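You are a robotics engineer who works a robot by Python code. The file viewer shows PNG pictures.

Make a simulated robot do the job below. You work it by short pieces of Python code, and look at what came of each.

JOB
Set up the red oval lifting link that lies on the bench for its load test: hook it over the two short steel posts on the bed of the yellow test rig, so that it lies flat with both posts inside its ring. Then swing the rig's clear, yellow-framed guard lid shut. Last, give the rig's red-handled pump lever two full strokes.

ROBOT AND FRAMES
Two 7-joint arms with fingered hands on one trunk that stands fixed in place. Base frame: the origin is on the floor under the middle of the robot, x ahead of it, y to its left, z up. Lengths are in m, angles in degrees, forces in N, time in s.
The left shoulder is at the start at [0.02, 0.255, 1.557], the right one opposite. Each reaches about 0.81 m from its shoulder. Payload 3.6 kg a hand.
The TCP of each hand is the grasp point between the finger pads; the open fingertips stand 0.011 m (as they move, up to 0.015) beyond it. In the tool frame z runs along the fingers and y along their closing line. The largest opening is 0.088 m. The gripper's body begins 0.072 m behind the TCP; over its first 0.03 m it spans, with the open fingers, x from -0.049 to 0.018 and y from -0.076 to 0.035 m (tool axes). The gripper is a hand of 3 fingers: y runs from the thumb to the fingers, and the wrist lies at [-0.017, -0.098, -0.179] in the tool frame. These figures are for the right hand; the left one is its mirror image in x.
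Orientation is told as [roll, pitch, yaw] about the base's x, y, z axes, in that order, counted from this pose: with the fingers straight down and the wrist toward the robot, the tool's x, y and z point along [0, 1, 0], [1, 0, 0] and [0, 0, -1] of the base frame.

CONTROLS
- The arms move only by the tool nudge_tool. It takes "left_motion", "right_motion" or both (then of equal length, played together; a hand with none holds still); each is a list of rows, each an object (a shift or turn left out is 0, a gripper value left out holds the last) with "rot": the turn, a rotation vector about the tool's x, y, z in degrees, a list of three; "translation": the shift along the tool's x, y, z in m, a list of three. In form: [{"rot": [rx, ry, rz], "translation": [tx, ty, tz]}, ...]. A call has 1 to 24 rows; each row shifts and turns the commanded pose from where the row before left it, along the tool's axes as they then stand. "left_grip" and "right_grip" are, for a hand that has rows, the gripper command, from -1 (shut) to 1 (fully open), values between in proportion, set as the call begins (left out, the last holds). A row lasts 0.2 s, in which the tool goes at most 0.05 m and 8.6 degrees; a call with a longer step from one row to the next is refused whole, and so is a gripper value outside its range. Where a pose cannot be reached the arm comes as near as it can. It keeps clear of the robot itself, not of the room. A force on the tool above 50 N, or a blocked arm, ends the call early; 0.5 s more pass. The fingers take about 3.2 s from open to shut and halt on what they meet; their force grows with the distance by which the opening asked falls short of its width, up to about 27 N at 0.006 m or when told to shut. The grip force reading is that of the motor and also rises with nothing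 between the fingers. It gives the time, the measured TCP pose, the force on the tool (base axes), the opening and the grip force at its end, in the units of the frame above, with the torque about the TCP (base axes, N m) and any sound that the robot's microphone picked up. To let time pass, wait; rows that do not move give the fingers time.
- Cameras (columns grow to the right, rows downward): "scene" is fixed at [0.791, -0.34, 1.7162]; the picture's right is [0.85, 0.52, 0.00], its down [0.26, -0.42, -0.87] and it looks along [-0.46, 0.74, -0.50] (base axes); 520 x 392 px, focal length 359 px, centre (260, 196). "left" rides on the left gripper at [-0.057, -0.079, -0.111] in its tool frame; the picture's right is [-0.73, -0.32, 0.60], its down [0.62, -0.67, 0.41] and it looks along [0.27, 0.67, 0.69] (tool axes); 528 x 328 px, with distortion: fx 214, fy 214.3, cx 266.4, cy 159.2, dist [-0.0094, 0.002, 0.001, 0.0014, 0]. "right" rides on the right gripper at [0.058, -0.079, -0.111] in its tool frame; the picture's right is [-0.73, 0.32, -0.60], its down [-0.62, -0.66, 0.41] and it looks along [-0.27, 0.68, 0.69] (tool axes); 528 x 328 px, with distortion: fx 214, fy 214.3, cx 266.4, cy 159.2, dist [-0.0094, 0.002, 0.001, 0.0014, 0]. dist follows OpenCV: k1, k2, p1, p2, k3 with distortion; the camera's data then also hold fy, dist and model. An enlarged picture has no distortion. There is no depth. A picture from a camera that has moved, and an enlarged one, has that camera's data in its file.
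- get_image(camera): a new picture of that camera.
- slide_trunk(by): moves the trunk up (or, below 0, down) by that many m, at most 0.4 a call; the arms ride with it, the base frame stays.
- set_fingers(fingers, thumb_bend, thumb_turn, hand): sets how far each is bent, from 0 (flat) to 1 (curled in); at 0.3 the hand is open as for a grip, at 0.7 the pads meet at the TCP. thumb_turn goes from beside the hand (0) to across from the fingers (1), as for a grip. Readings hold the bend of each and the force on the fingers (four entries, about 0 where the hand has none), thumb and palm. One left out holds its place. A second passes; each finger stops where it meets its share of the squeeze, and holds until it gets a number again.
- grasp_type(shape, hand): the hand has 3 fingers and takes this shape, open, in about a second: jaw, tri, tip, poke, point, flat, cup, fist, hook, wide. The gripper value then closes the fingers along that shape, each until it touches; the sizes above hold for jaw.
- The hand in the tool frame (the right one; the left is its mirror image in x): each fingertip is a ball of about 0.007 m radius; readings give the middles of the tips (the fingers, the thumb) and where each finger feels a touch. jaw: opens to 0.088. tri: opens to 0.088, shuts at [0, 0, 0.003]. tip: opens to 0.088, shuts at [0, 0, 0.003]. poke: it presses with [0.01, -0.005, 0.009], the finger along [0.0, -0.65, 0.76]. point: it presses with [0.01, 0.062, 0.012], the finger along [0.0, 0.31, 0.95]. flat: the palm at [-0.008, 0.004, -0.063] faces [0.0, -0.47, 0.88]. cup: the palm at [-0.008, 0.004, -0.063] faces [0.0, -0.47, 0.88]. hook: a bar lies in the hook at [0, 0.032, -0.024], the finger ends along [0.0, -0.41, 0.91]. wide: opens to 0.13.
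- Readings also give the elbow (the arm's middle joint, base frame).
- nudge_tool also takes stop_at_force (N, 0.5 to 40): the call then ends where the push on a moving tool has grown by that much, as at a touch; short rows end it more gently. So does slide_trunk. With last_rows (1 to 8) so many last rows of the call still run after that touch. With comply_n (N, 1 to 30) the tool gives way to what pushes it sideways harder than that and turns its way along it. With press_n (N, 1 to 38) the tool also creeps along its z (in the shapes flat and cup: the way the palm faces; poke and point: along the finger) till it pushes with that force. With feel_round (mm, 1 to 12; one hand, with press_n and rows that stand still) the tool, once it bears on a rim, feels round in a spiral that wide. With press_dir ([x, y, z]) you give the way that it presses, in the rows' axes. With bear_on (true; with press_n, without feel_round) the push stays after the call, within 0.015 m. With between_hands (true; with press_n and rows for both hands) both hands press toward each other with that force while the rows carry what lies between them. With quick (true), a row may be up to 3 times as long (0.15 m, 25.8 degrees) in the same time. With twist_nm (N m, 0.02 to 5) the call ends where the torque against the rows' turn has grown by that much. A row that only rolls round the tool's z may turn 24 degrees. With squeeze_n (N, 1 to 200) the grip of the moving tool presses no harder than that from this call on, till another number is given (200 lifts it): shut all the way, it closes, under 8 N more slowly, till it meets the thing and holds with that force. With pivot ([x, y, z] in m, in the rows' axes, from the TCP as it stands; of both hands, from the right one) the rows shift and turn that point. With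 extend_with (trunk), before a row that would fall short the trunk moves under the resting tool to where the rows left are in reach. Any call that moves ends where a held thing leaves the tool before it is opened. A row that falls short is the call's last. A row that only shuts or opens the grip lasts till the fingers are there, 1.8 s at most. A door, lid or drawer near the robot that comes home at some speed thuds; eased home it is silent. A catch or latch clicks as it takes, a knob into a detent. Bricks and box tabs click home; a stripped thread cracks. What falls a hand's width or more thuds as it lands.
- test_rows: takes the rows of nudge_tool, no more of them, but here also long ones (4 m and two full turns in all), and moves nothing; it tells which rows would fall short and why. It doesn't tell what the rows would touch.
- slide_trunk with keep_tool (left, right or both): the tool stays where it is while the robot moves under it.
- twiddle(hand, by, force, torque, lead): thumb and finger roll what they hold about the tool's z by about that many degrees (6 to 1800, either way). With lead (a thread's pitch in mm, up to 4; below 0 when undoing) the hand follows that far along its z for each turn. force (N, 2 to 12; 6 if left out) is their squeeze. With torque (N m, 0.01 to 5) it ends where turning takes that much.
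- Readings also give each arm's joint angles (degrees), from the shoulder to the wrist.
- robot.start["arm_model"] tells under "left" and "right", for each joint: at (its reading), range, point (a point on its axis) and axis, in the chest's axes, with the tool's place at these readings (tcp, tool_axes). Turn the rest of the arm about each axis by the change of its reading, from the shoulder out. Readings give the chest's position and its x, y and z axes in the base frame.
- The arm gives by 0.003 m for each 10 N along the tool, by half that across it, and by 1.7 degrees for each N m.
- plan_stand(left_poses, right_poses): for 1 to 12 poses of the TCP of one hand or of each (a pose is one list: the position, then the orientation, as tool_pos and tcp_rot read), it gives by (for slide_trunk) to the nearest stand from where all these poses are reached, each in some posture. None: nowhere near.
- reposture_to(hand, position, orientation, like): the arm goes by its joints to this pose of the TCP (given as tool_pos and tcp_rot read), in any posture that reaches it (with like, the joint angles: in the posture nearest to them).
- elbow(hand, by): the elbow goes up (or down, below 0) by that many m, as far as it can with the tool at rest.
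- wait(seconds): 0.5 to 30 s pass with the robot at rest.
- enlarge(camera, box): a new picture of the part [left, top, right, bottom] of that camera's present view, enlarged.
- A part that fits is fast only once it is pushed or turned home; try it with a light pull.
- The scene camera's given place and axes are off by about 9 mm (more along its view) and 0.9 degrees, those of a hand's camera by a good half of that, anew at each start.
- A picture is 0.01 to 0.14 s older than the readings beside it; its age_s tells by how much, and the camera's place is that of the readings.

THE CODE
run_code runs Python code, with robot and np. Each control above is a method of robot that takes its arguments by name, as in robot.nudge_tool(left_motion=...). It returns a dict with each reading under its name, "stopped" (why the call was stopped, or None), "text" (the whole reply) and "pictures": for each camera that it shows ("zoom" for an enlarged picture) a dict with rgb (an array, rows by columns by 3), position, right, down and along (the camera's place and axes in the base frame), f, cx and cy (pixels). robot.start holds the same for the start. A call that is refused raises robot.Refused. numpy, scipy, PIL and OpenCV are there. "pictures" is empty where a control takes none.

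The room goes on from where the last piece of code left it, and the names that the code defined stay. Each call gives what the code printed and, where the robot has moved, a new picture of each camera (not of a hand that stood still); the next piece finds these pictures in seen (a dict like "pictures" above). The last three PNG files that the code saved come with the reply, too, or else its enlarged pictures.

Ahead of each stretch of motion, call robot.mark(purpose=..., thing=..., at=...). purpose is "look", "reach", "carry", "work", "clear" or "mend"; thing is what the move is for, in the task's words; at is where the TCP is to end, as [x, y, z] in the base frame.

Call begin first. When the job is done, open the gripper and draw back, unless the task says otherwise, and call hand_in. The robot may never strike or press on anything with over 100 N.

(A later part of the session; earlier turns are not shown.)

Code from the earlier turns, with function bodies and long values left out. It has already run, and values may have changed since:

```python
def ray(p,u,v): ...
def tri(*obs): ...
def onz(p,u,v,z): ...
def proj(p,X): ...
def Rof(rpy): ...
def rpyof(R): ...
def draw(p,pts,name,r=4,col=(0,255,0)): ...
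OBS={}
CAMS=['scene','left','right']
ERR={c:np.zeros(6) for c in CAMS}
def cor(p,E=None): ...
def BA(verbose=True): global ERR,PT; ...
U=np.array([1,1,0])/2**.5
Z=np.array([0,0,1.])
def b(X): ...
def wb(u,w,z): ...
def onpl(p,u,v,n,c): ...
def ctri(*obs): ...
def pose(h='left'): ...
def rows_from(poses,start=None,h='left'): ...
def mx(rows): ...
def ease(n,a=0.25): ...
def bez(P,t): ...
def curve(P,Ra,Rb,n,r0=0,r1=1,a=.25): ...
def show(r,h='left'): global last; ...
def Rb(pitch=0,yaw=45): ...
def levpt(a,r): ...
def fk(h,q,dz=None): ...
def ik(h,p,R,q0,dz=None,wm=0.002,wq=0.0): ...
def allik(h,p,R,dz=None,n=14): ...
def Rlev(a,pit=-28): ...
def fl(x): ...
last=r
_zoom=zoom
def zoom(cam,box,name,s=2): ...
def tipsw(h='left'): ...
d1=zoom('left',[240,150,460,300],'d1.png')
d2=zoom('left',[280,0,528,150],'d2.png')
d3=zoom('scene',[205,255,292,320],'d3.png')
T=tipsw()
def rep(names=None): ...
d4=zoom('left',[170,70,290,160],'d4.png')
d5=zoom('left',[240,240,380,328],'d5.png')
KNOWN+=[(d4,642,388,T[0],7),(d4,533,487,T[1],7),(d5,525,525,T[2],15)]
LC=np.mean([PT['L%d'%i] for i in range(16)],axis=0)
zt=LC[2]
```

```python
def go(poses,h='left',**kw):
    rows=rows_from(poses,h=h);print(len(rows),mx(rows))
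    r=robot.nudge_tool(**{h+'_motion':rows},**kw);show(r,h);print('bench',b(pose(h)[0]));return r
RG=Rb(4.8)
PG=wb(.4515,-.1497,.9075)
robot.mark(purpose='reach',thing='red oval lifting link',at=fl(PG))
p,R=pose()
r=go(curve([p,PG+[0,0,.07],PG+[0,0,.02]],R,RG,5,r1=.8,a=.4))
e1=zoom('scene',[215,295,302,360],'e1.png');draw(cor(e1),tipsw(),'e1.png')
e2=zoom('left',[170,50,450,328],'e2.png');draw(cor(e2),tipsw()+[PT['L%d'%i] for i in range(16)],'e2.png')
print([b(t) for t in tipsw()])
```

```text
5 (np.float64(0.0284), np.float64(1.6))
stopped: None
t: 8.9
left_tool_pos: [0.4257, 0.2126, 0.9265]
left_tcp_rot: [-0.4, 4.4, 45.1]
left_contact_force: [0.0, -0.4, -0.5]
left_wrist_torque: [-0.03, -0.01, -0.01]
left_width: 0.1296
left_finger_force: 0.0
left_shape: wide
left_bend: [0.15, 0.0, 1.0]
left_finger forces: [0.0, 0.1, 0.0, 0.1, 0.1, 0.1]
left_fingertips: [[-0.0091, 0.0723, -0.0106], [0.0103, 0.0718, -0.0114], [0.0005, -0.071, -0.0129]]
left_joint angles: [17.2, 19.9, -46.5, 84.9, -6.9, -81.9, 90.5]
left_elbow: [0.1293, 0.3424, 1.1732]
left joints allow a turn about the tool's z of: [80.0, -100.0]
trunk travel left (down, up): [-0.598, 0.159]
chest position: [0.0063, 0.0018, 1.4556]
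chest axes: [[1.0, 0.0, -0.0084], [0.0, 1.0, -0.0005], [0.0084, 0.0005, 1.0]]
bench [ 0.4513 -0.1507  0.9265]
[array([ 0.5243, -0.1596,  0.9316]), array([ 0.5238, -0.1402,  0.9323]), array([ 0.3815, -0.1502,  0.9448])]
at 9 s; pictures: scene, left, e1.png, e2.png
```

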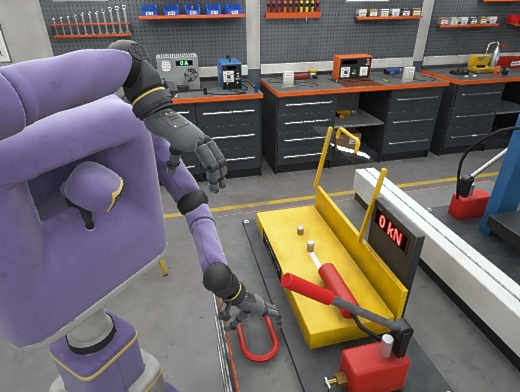

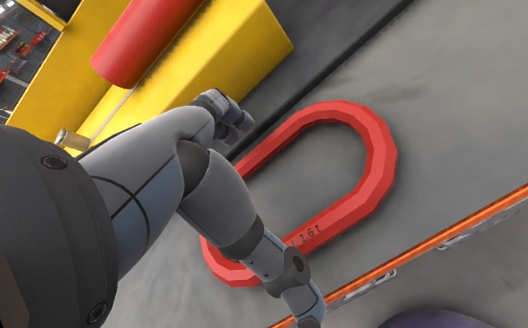

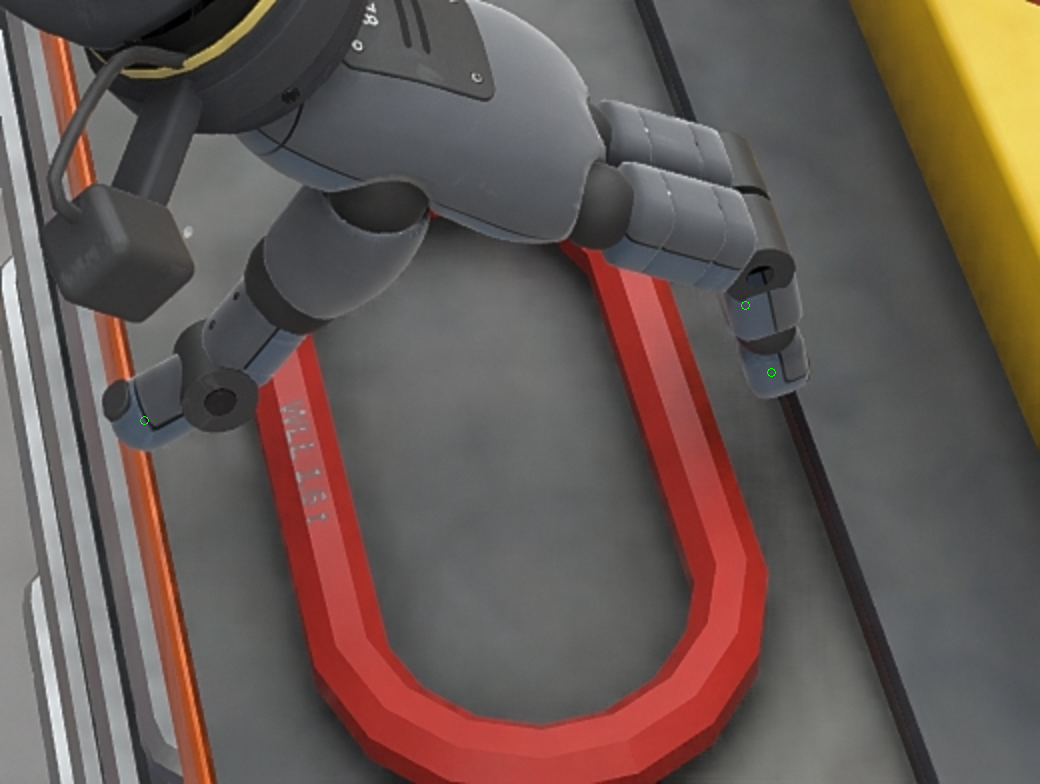

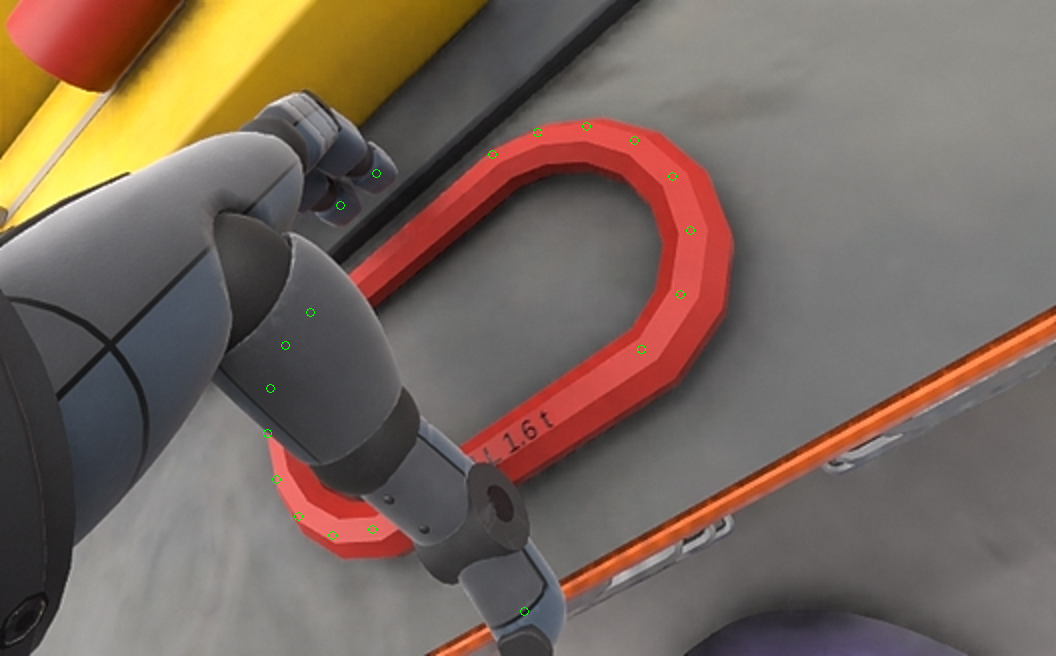

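```python
for i,uv in {15:(497,159),14:(541,138),13:(589,133),12:(637,147),11:(675,183),10:(693,236),9:(685,298),8:(646,353),7:(378,529),6:(338,534)}.items(): OBS['L%d'%i].append((e2,*uv,4))
T=tipsw();KNOWN+=[(e1,772,366,T[0],8),(e1,145,420,T[2],8)]
BA(False);rep(['L0','L7','L8','L15','post1','post2','bedFR'])
LC=np.mean([PT['L%d'%i] for i in range(16)],axis=0);print(LC,b(LC))
PG=wb(b(LC)[0]-.0095,b(LC)[1],LC[2]-.0175+.0062)
p,R=pose()
r=go(curve([p,PG],R,RG,5,a=.2),stop_at_force=3)
if r['stopped'] is None:
    r=robot.set_fingers(fingers=0.19,thumb_bend=0.27,hand='left');show(r);print([b(t) for t in tipsw()])
e1=zoom('scene',[215,295,302,360],'e1.png');draw(cor(e1),tipsw(),'e1.png')
e3=zoom('left',[170,50,450,328],'e2.png');draw(cor(e3),tipsw()+[PT['L%d'%i] for i in range(16)],'e2.png')
```

```text
scene [ -0.6   1.9 -15.4] [0.46 0.04 0.28]
left [-5.9  2.9 -8.8] [-0.36  0.3   0.03]
right [-3.5 -4.2 -1.9] [ 0.24 -0.28  0.22]
L0 [ 0.5045 -0.101   0.9164] [9.5, 1.2, 1.8, 4.8]
L7 [ 0.4184 -0.1009  0.9167] [1.2, 2.1, 1.7, 0.7]
L8 [ 0.4185 -0.1966  0.9167] [2.3, 1.5, 3.2, 1.7, 2.7]
L15 [ 0.5045 -0.197   0.9166] [0.2, 1.6, 1.9, 2.1, 2.8]
post1 [0.7007 0.1809 1.001 ] [2.0, 1.6]
post2 [0.7001 0.0809 1.0088] [0.1, 0.3]
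bedFR [ 0.5818 -0.2375  0.9717] [5.1, 2.8, 0.8, 2.2]
[0.43154603 0.22106069 0.91665141] [ 0.4615 -0.1488  0.9167]
5 (np.float64(0.0048), np.float64(0.13))
stopped: stopped in row 5 (left hand): the force on the tool changed by as much as was asked; the commanded pose now lies on the row's line, as far along as the tool got
t: 10.4
left_tool_pos: [0.4259, 0.2131, 0.9119]
left_tcp_rot: [-0.2, 5.0, 45.2]
left_contact_force: [0.0, 0.3, -0.2]
left_wrist_torque: [0.05, 0.01, 0.05]
left_width: 0.1297
left_finger_force: 0.1
left_shape: wide
left_bend: [0.15, 0.0, 1.0]
left_finger forces: [0.1, 0.0, 0.0, 0.1, 0.1, 0.0]
left_fingertips: [[-0.0091, 0.0723, -0.0106], [0.0103, 0.0718, -0.0114], [0.0005, -0.071, -0.0129]]
left_joint angles: [17.1, 19.0, -46.5, 81.7, -7.2, -79.3, 90.8]
left_elbow: [0.1276, 0.3351, 1.1728]
left joints allow a turn about the tool's z of: [80.0, -90.0]
trunk travel left (down, up): [-0.598, 0.16]
chest position: [0.0066, 0.002, 1.4555]
chest axes: [[1.0, 0.0, -0.0086], [0.0, 1.0, -0.0007], [0.0086, 0.0007, 1.0]]
stopped in row 5 (left hand): the force on the tool changed by as much as was asked; the commanded pose now lies on the row's line, as far along as the tool got
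bench [ 0.4518 -0.1505  0.9119]
at 10 s; pictures: scene, left, e1.png, e2.png
```

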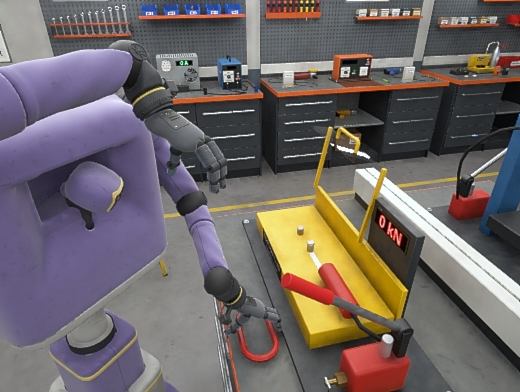

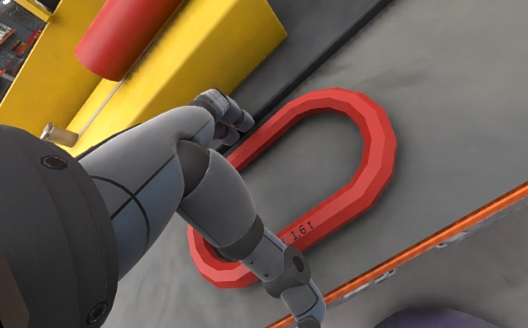

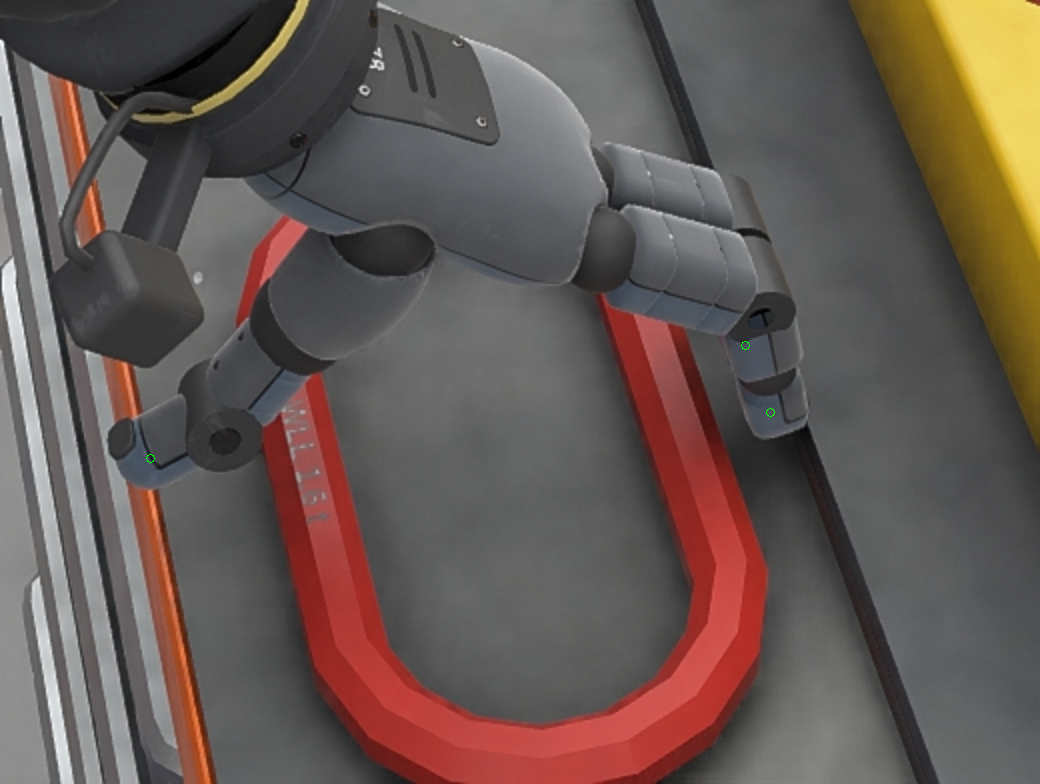

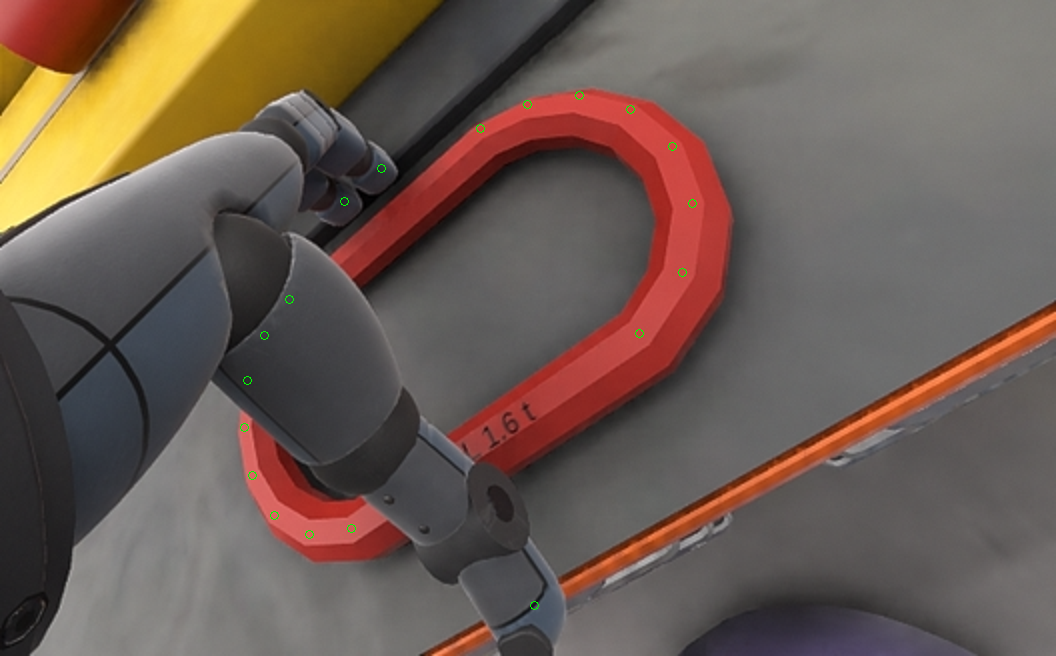

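```python
PG=wb(.4483,-.1495,.9062)
robot.mark(purpose='reach',thing='red oval lifting link',at=fl(PG))
RG=Rb(5.8)
p,R=pose()
r=go([(wb(.449,-.15,.912),R),(wb(.4483,-.1497,.910),Rb(5.4)),(wb(.4483,-.1495,.908),RG),(PG,RG)],stop_at_force=3)
print([b(t) for t in tipsw()])
e1=zoom('scene',[215,295,302,360],'e1.png');draw(cor(e1),tipsw(),'e1.png')
```

```text
4 (np.float64(0.0029), np.float64(0.5))
stopped: None
t: 11.6
left_tool_pos: [0.4222, 0.2119, 0.9077]
left_tcp_rot: [0.3, 5.7, 44.9]
left_contact_force: [0.4, 0.0, 0.2]
left_wrist_torque: [0.01, -0.03, -0.02]
left_width: 0.1297
left_finger_force: 0.1
left_shape: wide
left_bend: [0.15, 0.0, 1.0]
left_finger forces: [0.4, 0.3, 0.1, 0.1, 0.0, 0.0]
left_fingertips: [[-0.0091, 0.0723, -0.0106], [0.0103, 0.0718, -0.0114], [0.0005, -0.071, -0.0129]]
left_joint angles: [17.0, 18.7, -46.5, 80.7, -6.6, -78.8, 90.2]
left_elbow: [0.129, 0.3365, 1.1717]
left joints allow a turn about the tool's z of: [80.0, -80.0]
trunk travel left (down, up): [-0.598, 0.16]
chest position: [0.0063, 0.0019, 1.4556]
chest axes: [[1.0, 0.0, -0.0084], [0.0, 1.0, -0.0006], [0.0084, 0.0006, 1.0]]
bench [ 0.4484 -0.1487  0.9077]
[array([ 0.5214, -0.158 ,  0.911 ]), array([ 0.521 , -0.1386,  0.912 ]), array([ 0.379 , -0.1482,  0.9276])]
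at 12 s; pictures: scene, left, e1.png
```

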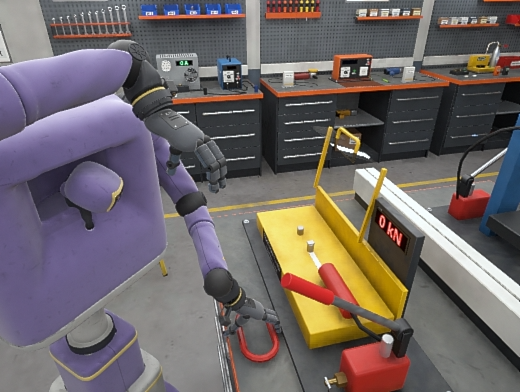

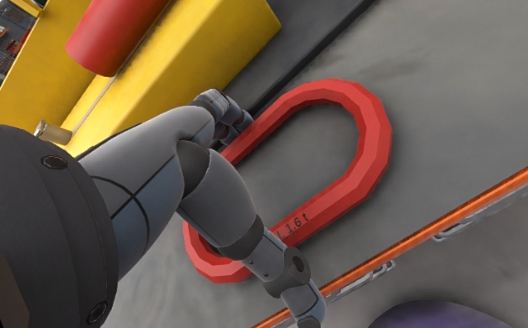

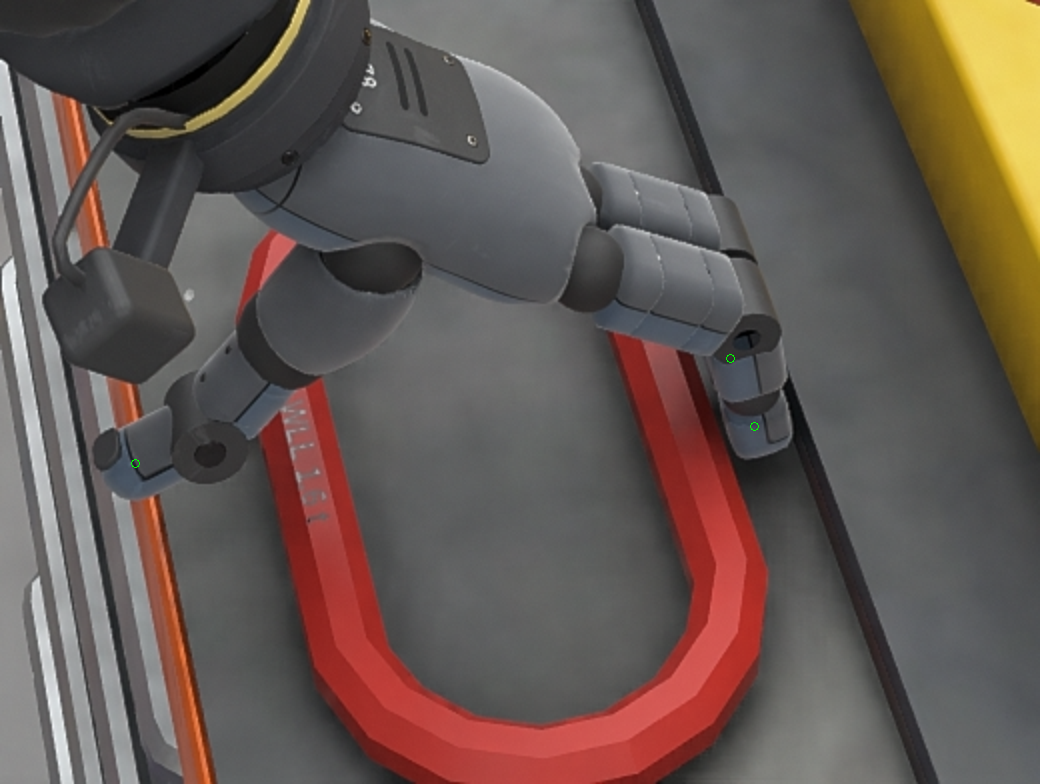

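```python
PG=wb(.4488,-.149,.9048);RG=Rb(6.2)
p,R=pose()
r=go(curve([p,PG],R,RG,2),stop_at_force=3)
print([b(t) for t in tipsw()])
r=robot.set_fingers(fingers=0.24,thumb_bend=0.48,hand='left');show(r);print([b(t) for t in tipsw()])
e1=zoom('scene',[215,295,302,360],'e1.png');draw(cor(e1),tipsw(),'e1.png')
e3=zoom('left',[170,50,450,328],'e2.png');draw(cor(e3),tipsw()+[PT['L%d'%i] for i in range(16)],'e2.png')
```

```text
2 (np.float64(0.0015), np.float64(0.3))
stopped: None
t: 12.3
left_tool_pos: [0.4225, 0.2131, 0.9053]
left_tcp_rot: [-0.2, 6.0, 44.8]
left_contact_force: [0.6, 0.3, -0.1]
left_wrist_torque: [0.03, -0.03, -0.03]
left_width: 0.1297
left_finger_force: 0.1
left_shape: wide
left_bend: [0.15, 0.0, 1.0]
left_finger forces: [0.4, 0.4, 0.1, 0.0, 0.1, 0.0]
left_fingertips: [[-0.0091, 0.0723, -0.0106], [0.0103, 0.0718, -0.0114], [0.0005, -0.071, -0.0129]]
left_touch: [[-0.0092, 0.0626, -0.021], [0.0102, 0.0628, -0.0197], -]
left_joint angles: [16.9, 18.7, -46.3, 80.3, -6.6, -77.9, 90.4]
left_elbow: [0.1303, 0.3313, 1.1737]
left joints allow a turn about the tool's z of: [80.0, -80.0]
trunk travel left (down, up): [-0.598, 0.16]
chest position: [0.0062, 0.0019, 1.4556]
chest axes: [[1.0, 0.0, -0.0084], [0.0, 1.0, -0.0006], [0.0084, 0.0006, 1.0]]
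bench [ 0.4494 -0.1481  0.9053]
[array([ 0.5224, -0.1574,  0.9083]), array([ 0.5221, -0.138 ,  0.9091]), array([ 0.3802, -0.1473,  0.9255])]
stopped: None
t: 13.5
left_tool_pos: [0.4231, 0.2126, 0.9085]
left_tcp_rot: [-0.4, 5.0, 45.4]
left_contact_force: [0.8, 1.8, 11.0]
left_mean force: [1.42, 1.88, 5.75]
left_wrist_torque: [0.38, -0.39, 0.32]
left_width: 0.1098
left_finger_force: 13.1
left_shape: fingers
left_bend: [0.16, 0.04, 1.0]
left_finger forces: [7.1, 8.8, 0.1, 0.0, 9.6, 0.0]
left_fingertips: [[-0.0104, 0.0703, -0.0035], [0.0103, 0.0694, -0.003], [0.0109, -0.0531, -0.0021]]
left_touch: [[-0.0103, 0.06, -0.0138], [0.0094, 0.0605, -0.0145], [0.0113, -0.0459, -0.0057]]
left_joint angles: [17.0, 18.6, -46.3, 80.6, -7.5, -78.5, 91.0]
left_elbow: [0.1299, 0.3361, 1.173]
trunk travel left (down, up): [-0.598, 0.16]
chest position: [0.0055, 0.0001, 1.4555]
chest axes: [[1.0, 0.0, -0.0078], [0.0, 1.0, -0.0004], [0.0078, 0.0004, 1.0]]
[array([ 0.5199, -0.1587,  0.9059]), array([ 0.5188, -0.138 ,  0.9054]), array([ 0.3967, -0.1383,  0.9151])]
at 13 s; pictures: scene, left, e1.png, e2.png
```

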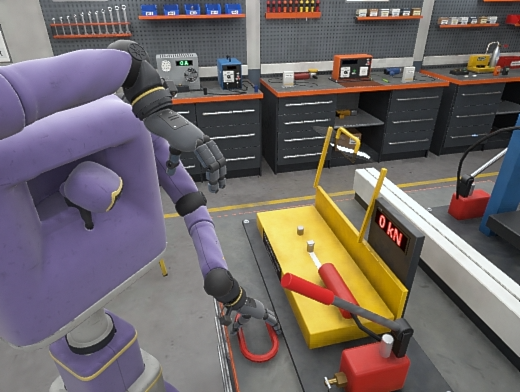

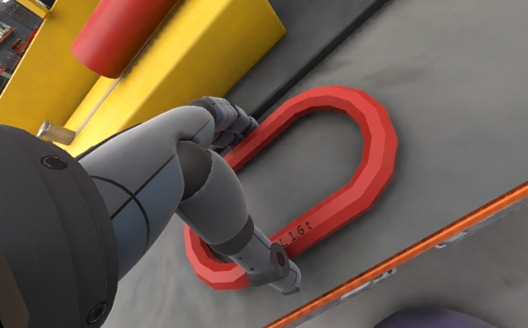

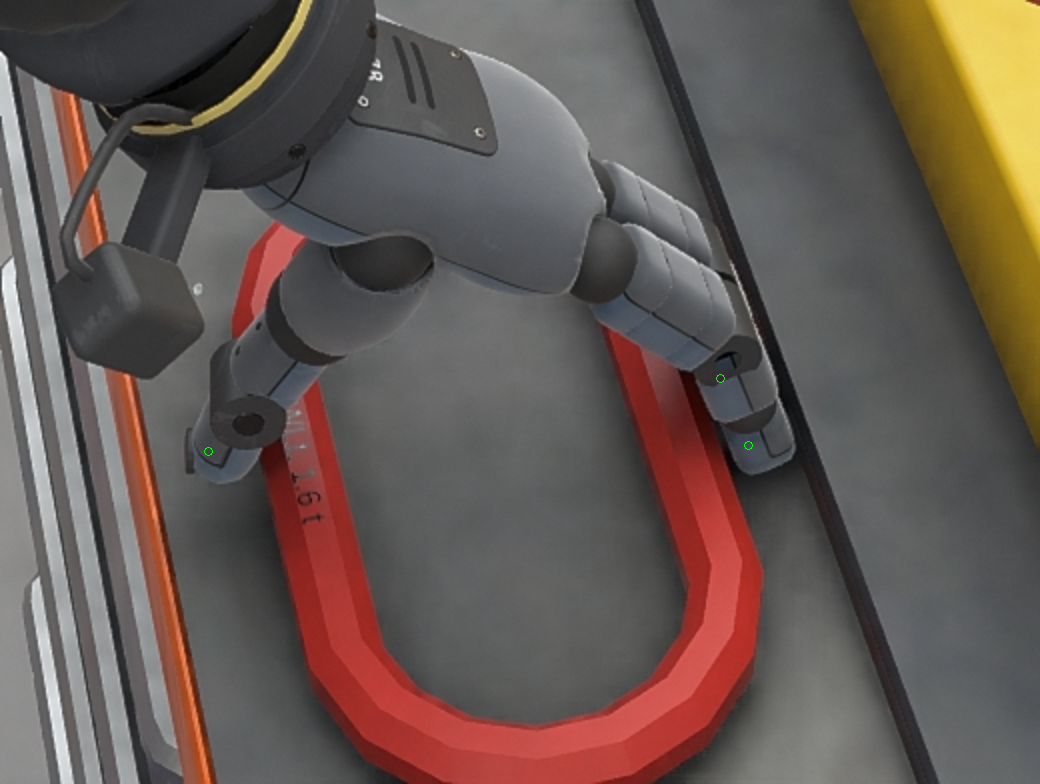

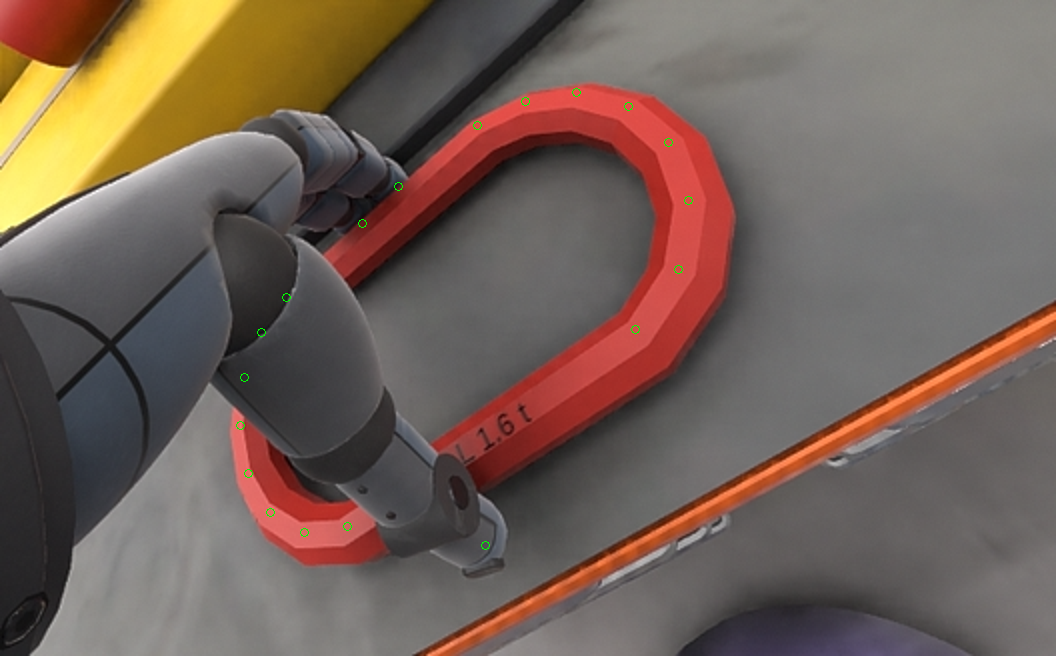

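```python
robot.mark(purpose='mend',thing='red oval lifting link',at=fl(PG))
r=robot.grasp_type(shape='wide',hand='left');show(r)
ZERO={'translation':[0,0,0],'rot':[0,0,0]}
r=robot.nudge_tool(left_motion=[ZERO],left_grip=-1);show(r);print([b(t) for t in tipsw()])
e1=zoom('scene',[215,295,302,360],'e1.png');draw(cor(e1),tipsw(),'e1.png')
e3=zoom('left',[170,50,450,328],'e2.png');draw(cor(e3),tipsw()+[PT['L%d'%i] for i in range(16)],'e2.png')
```

```text
stopped: None
t: 14.4
left_tool_pos: [0.4208, 0.2102, 0.9029]
left_tcp_rot: [0.0, 6.2, 44.9]
left_contact_force: [-2.5, -3.0, -0.4]
left_wrist_torque: [-0.05, 0.04, 0.02]
left_width: 0.1231
left_finger_force: 0.1
left_shape: wide
left_bend: [0.11, 0.0, 1.0]
left_finger forces: [1.3, 2.0, 0.0, 0.0, 0.0, 0.1]
left_fingertips: [[-0.0105, 0.076, -0.0134], [0.0096, 0.0753, -0.0132], [0.0057, -0.0651, -0.0076]]
left_touch: [[-0.0092, 0.0826, -0.0139], [0.0097, 0.0824, -0.0133], -]
left_joint angles: [16.8, 18.5, -46.4, 80.0, -6.4, -77.9, 90.4]
left_elbow: [0.1301, 0.3334, 1.1716]
trunk travel left (down, up): [-0.598, 0.16]
chest position: [0.006, -0.0003, 1.4552]
chest axes: [[1.0, -0.0001, -0.0082], [0.0001, 1.0, -0.0002], [0.0082, 0.0002, 1.0]]
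stopped: None
t: 19.5
left_tool_pos: [0.4233, 0.2134, 0.9053]
left_tcp_rot: [-0.2, 5.8, 45.0]
left_contact_force: [2.6, 1.2, 3.0]
left_mean force: [1.94, 1.96, 2.21]
left_wrist_torque: [0.07, -0.11, -0.01]
left_width: 0.1218
left_finger_force: 5.6
left_shape: wide
left_bend: [0.19, 0.0, 1.0]
left_finger forces: [2.2, 2.4, 0.0, 0.0, 0.0, 0.1]
left_fingertips: [[-0.0102, 0.0678, -0.0073], [0.0105, 0.0681, -0.0068], [-0.001, -0.0653, -0.007]]
left_touch: [[-0.0105, 0.0585, -0.0176], [0.0103, 0.0586, -0.018], -]
left_joint angles: [17.0, 18.7, -46.2, 80.2, -6.6, -78.0, 90.3]
left_elbow: [0.1255, 0.335, 1.1713]
left joints allow a turn about the tool's z of: [80.0, -80.0]
trunk travel left (down, up): [-0.598, 0.16]
chest position: [0.0058, 0.0018, 1.4551]
chest axes: [[1.0, 0.0, -0.0085], [0.0, 1.0, -0.0008], [0.0085, 0.0008, 1.0]]
[array([ 0.5184, -0.1586,  0.9057]), array([ 0.5186, -0.1379,  0.9051]), array([ 0.386 , -0.1494,  0.9189])]
at 20 s; pictures: scene, left, e1.png, e2.png
```

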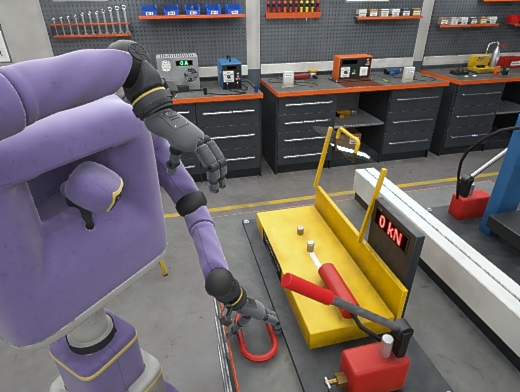

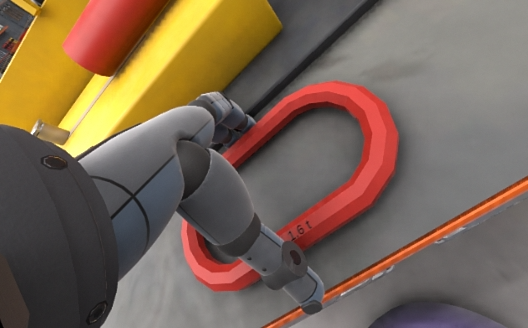

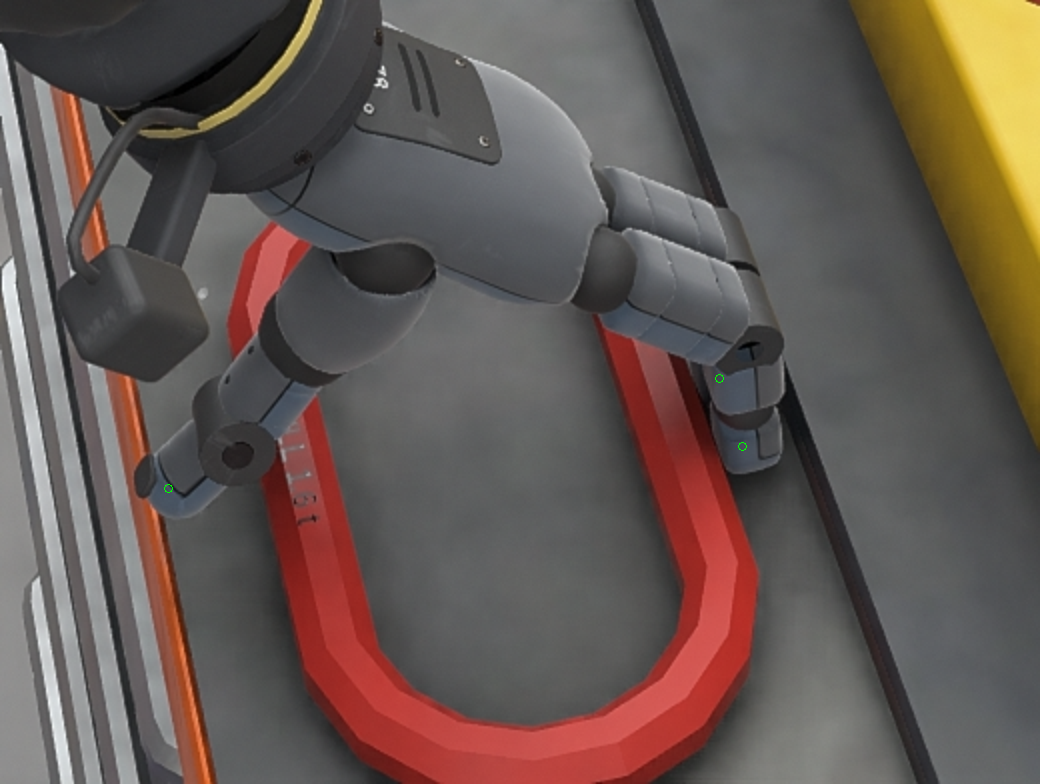

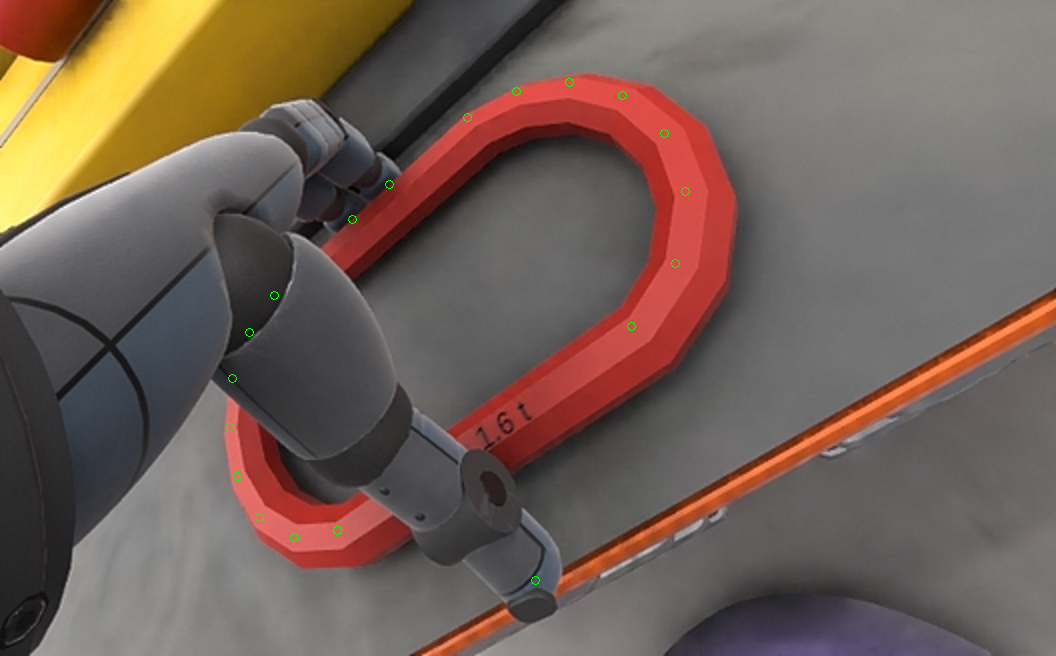

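```python
robot.mark(purpose='reach',thing='red oval lifting link',at=fl(PG))
r=robot.set_fingers(thumb_bend=0.5,thumb_turn=0.97,hand='left');show(r);print([b(t) for t in tipsw()])
e1=zoom('scene',[215,295,302,360],'e1.png');draw(cor(e1),tipsw(),'e1.png')
e3=zoom('left',[170,50,450,328],'e2.png');draw(cor(e3),tipsw()+[PT['L%d'%i] for i in range(16)],'e2.png')
```

```text
stopped: None
t: 21.4
left_tool_pos: [0.4216, 0.2138, 0.9055]
left_tcp_rot: [-0.2, 6.1, 44.8]
left_contact_force: [-1.3, 1.3, 4.2]
left_mean force: [0.81, 1.57, 3.42]
left_wrist_torque: [0.09, -0.09, -0.17]
left_width: 0.1075
left_finger_force: 7.6
left_shape: fingers
left_bend: [0.18, 0.05, 1.0]
left_finger forces: [4.5, 4.4, 0.1, 0.0, 7.1, 0.0]
left_fingertips: [[-0.0101, 0.0691, -0.0083], [0.0104, 0.069, -0.0081], [-0.0057, -0.0538, -0.0007]]
left_touch: [[-0.0094, 0.06, -0.0193], [0.0107, 0.0597, -0.0185], [-0.0053, -0.0452, -0.0067]]
left_joint angles: [16.9, 18.7, -46.2, 80.3, -6.4, -78.0, 90.2]
left_elbow: [0.1255, 0.335, 1.1713]
trunk travel left (down, up): [-0.598, 0.16]
chest position: [0.0034, 0.0003, 1.4566]
chest axes: [[1.0, 0.0, -0.0081], [0.0, 1.0, -0.0007], [0.0081, 0.0007, 1.0]]
[array([ 0.5189, -0.1573,  0.9064]), array([ 0.5188, -0.1368,  0.9062]), array([ 0.3959, -0.1524,  0.9119])]
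at 21 s; pictures: scene, left, e1.png, e2.png
```

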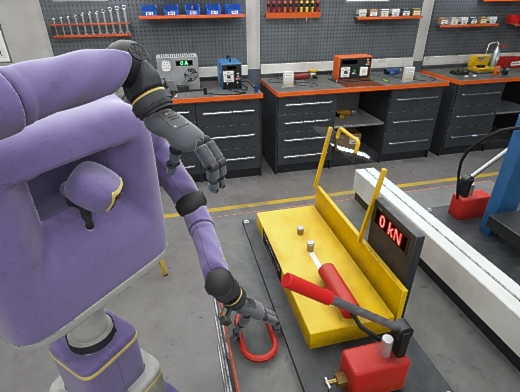

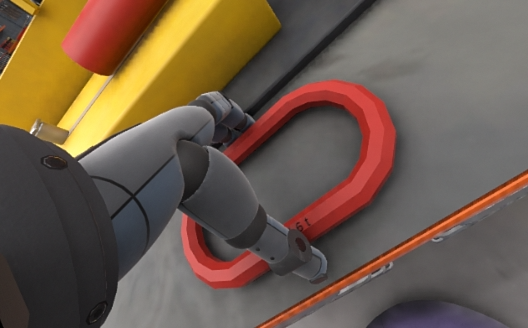

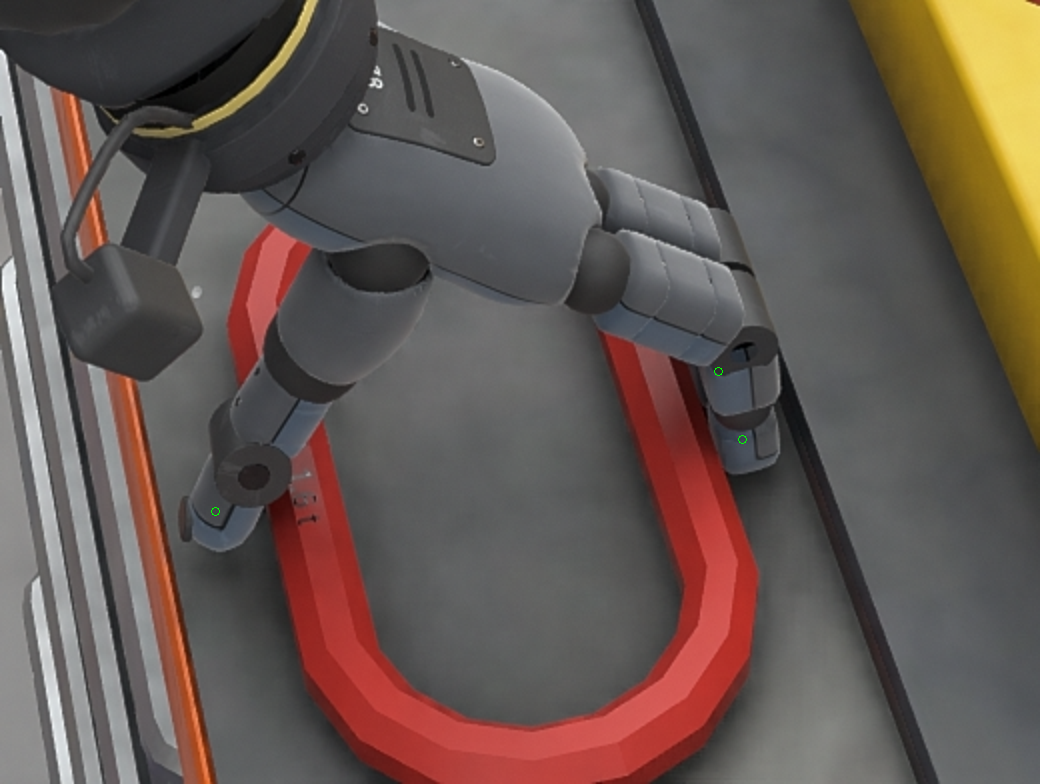

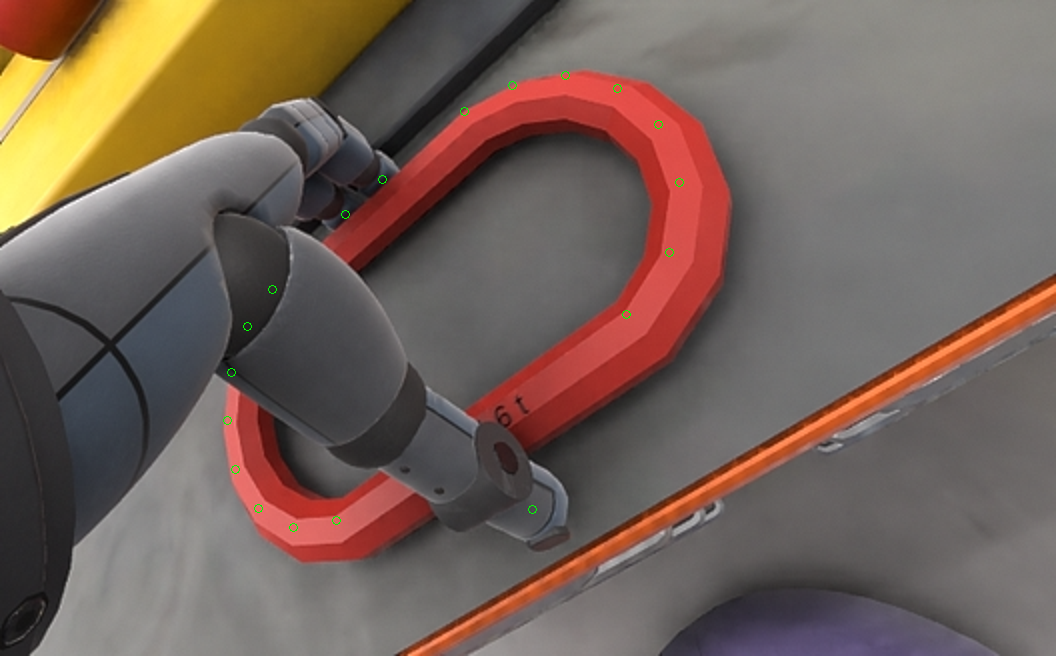

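```python
PC=(PT['post1']+PT['post2'])/2;print(b(PC))
PP=wb(b(PC)[0]-.008,b(PC)[1],.9775)
robot.mark(purpose='carry',thing='red oval lifting link',at=fl(PP))
p,R=pose()
r=go([(p+[0,0,z],R) for z in (.002,.005,.009,.013,.015)]);print([b(t) for t in tipsw()])
e1=zoom('scene',[215,295,302,360],'e1.png');draw(cor(e1),tipsw(),'e1.png')
e4=zoom('left',[170,50,450,328],'e2.png')
```

```text
[0.7004 0.1309 1.0049]
5 (np.float64(0.004), np.float64(0.0))
stopped: None
t: 22.9
left_tool_pos: [0.4225, 0.2119, 0.9203]
left_tcp_rot: [-0.2, 6.6, 44.9]
left_contact_force: [2.1, 1.0, 2.3]
left_wrist_torque: [-0.18, 0.1, 0.12]
left_width: 0.0988
left_finger_force: 4.5
left_shape: fingers
left_bend: [0.2, 0.1, 0.97]
left_finger forces: [2.4, 1.7, 0.1, 0.0, 4.0, 0.1]
left_fingertips: [[-0.0098, 0.0661, -0.0061], [0.0094, 0.0656, -0.0056], [-0.0098, -0.0482, 0.0019]]
left_touch: [[-0.0094, 0.0595, -0.0056], [0.01, 0.0601, -0.0054], [-0.0096, -0.0453, 0.0068]]
left_joint angles: [16.8, 19.6, -45.4, 83.8, -5.4, -80.6, 89.1]
left_elbow: [0.1251, 0.3403, 1.1738]
left joints allow a turn about the tool's z of: [80.0, -90.0]
trunk travel left (down, up): [-0.598, 0.16]
chest position: [0.0055, 0.0014, 1.4549]
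chest axes: [[1.0, 0.0, -0.0086], [0.0, 1.0, -0.0008], [0.0086, 0.0008, 1.0]]
bench [ 0.4486 -0.1489  0.9203]
[array([ 0.5149, -0.1588,  0.9188]), array([ 0.5144, -0.1396,  0.9183]), array([ 0.4005, -0.1586,  0.924 ])]
at 23 s; pictures: scene, left, e1.png, e2.png
```

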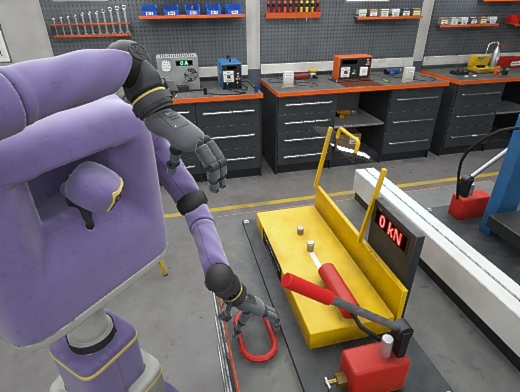

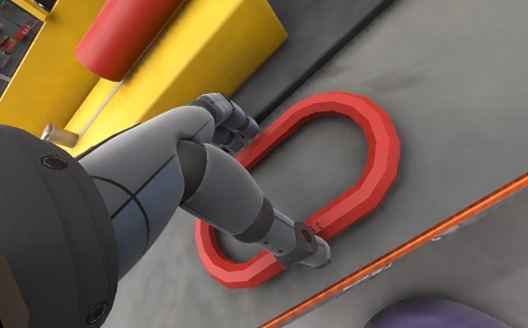

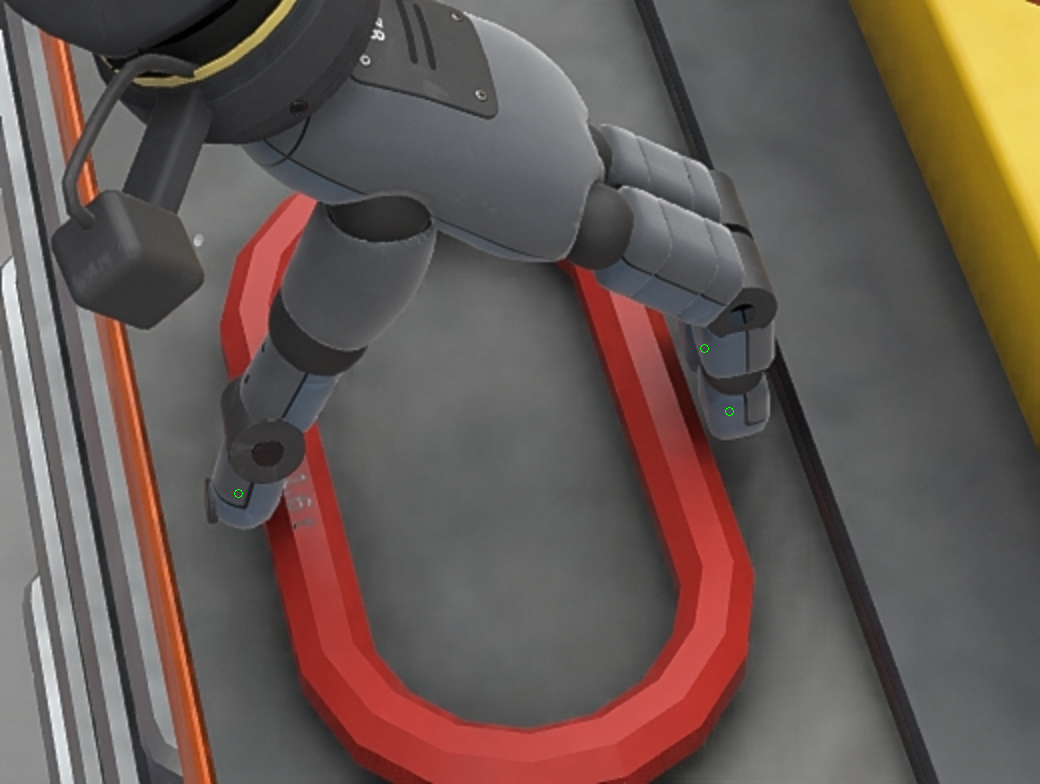

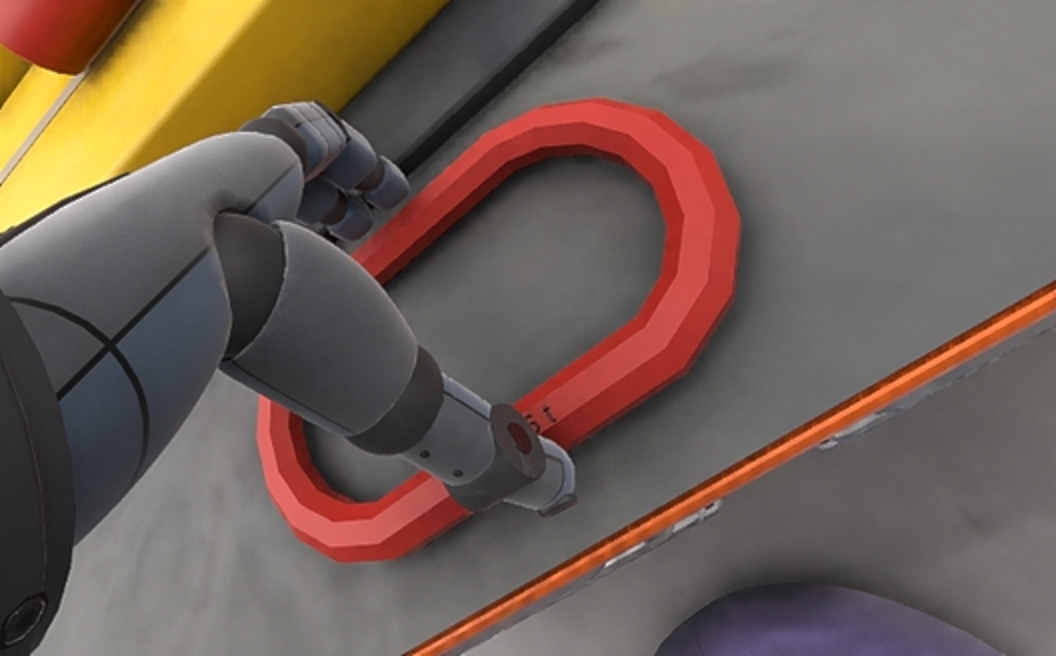

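```python
RG=Rb(-11)
PG=wb(.4115,-.149,.917)
robot.mark(purpose='mend',thing='red oval lifting link',at=fl(PG))
p,R=pose()
r=go(curve([p,p+[0,0,.035],PG+[0,0,.045],PG+[0,0,.022]],R,RG,9,r0=.15),left_grip=-0.1);print([b(t) for t in tipsw()])
e1=zoom('scene',[205,295,292,365],'e1.png');draw(cor(e1),tipsw()+[PT['L%d'%i] for i in range(16)],'e1.png')
e4=zoom('left',[170,30,450,308],'e2.png');draw(cor(e4),tipsw()+[PT['L%d'%i] for i in range(16)],'e2.png')
```

```text
9 (np.float64(0.0088), np.float64(2.79))
stopped: None
t: 25.2
left_tool_pos: [0.3958, 0.1855, 0.9377]
left_tcp_rot: [-0.1, -11.4, 44.9]
left_contact_force: [0.5, 0.1, -0.1]
left_wrist_torque: [0.0, -0.01, 0.02]
left_width: 0.0549
left_finger_force: 0.0
left_shape: wide
left_bend: [0.45, 0.45, 0.99]
left_finger forces: [0.0, 0.1, 0.0, 0.1, 0.0, 0.1]
left_fingertips: [[-0.0101, 0.0351, 0.0021], [0.0098, 0.0347, 0.0029], [0.0003, -0.0348, 0.0031]]
left_joint angles: [12.7, 16.0, -54.8, 87.8, -28.6, -89.5, 99.8]
left_elbow: [0.1087, 0.3173, 1.1604]
left joints allow a turn about the tool's z of: [120.0, -60.0]
trunk travel left (down, up): [-0.598, 0.16]
chest position: [0.0051, 0.001, 1.4549]
chest axes: [[1.0, 0.0, -0.0083], [0.0, 1.0, -0.0005], [0.0083, 0.0005, 1.0]]
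bench [ 0.411  -0.1487  0.9377]
[array([ 0.4458, -0.1589,  0.9426]), array([ 0.4457, -0.139 ,  0.9417]), array([ 0.3775, -0.1484,  0.9278])]
at 25 s; pictures: scene, left, e1.png, e2.png
```

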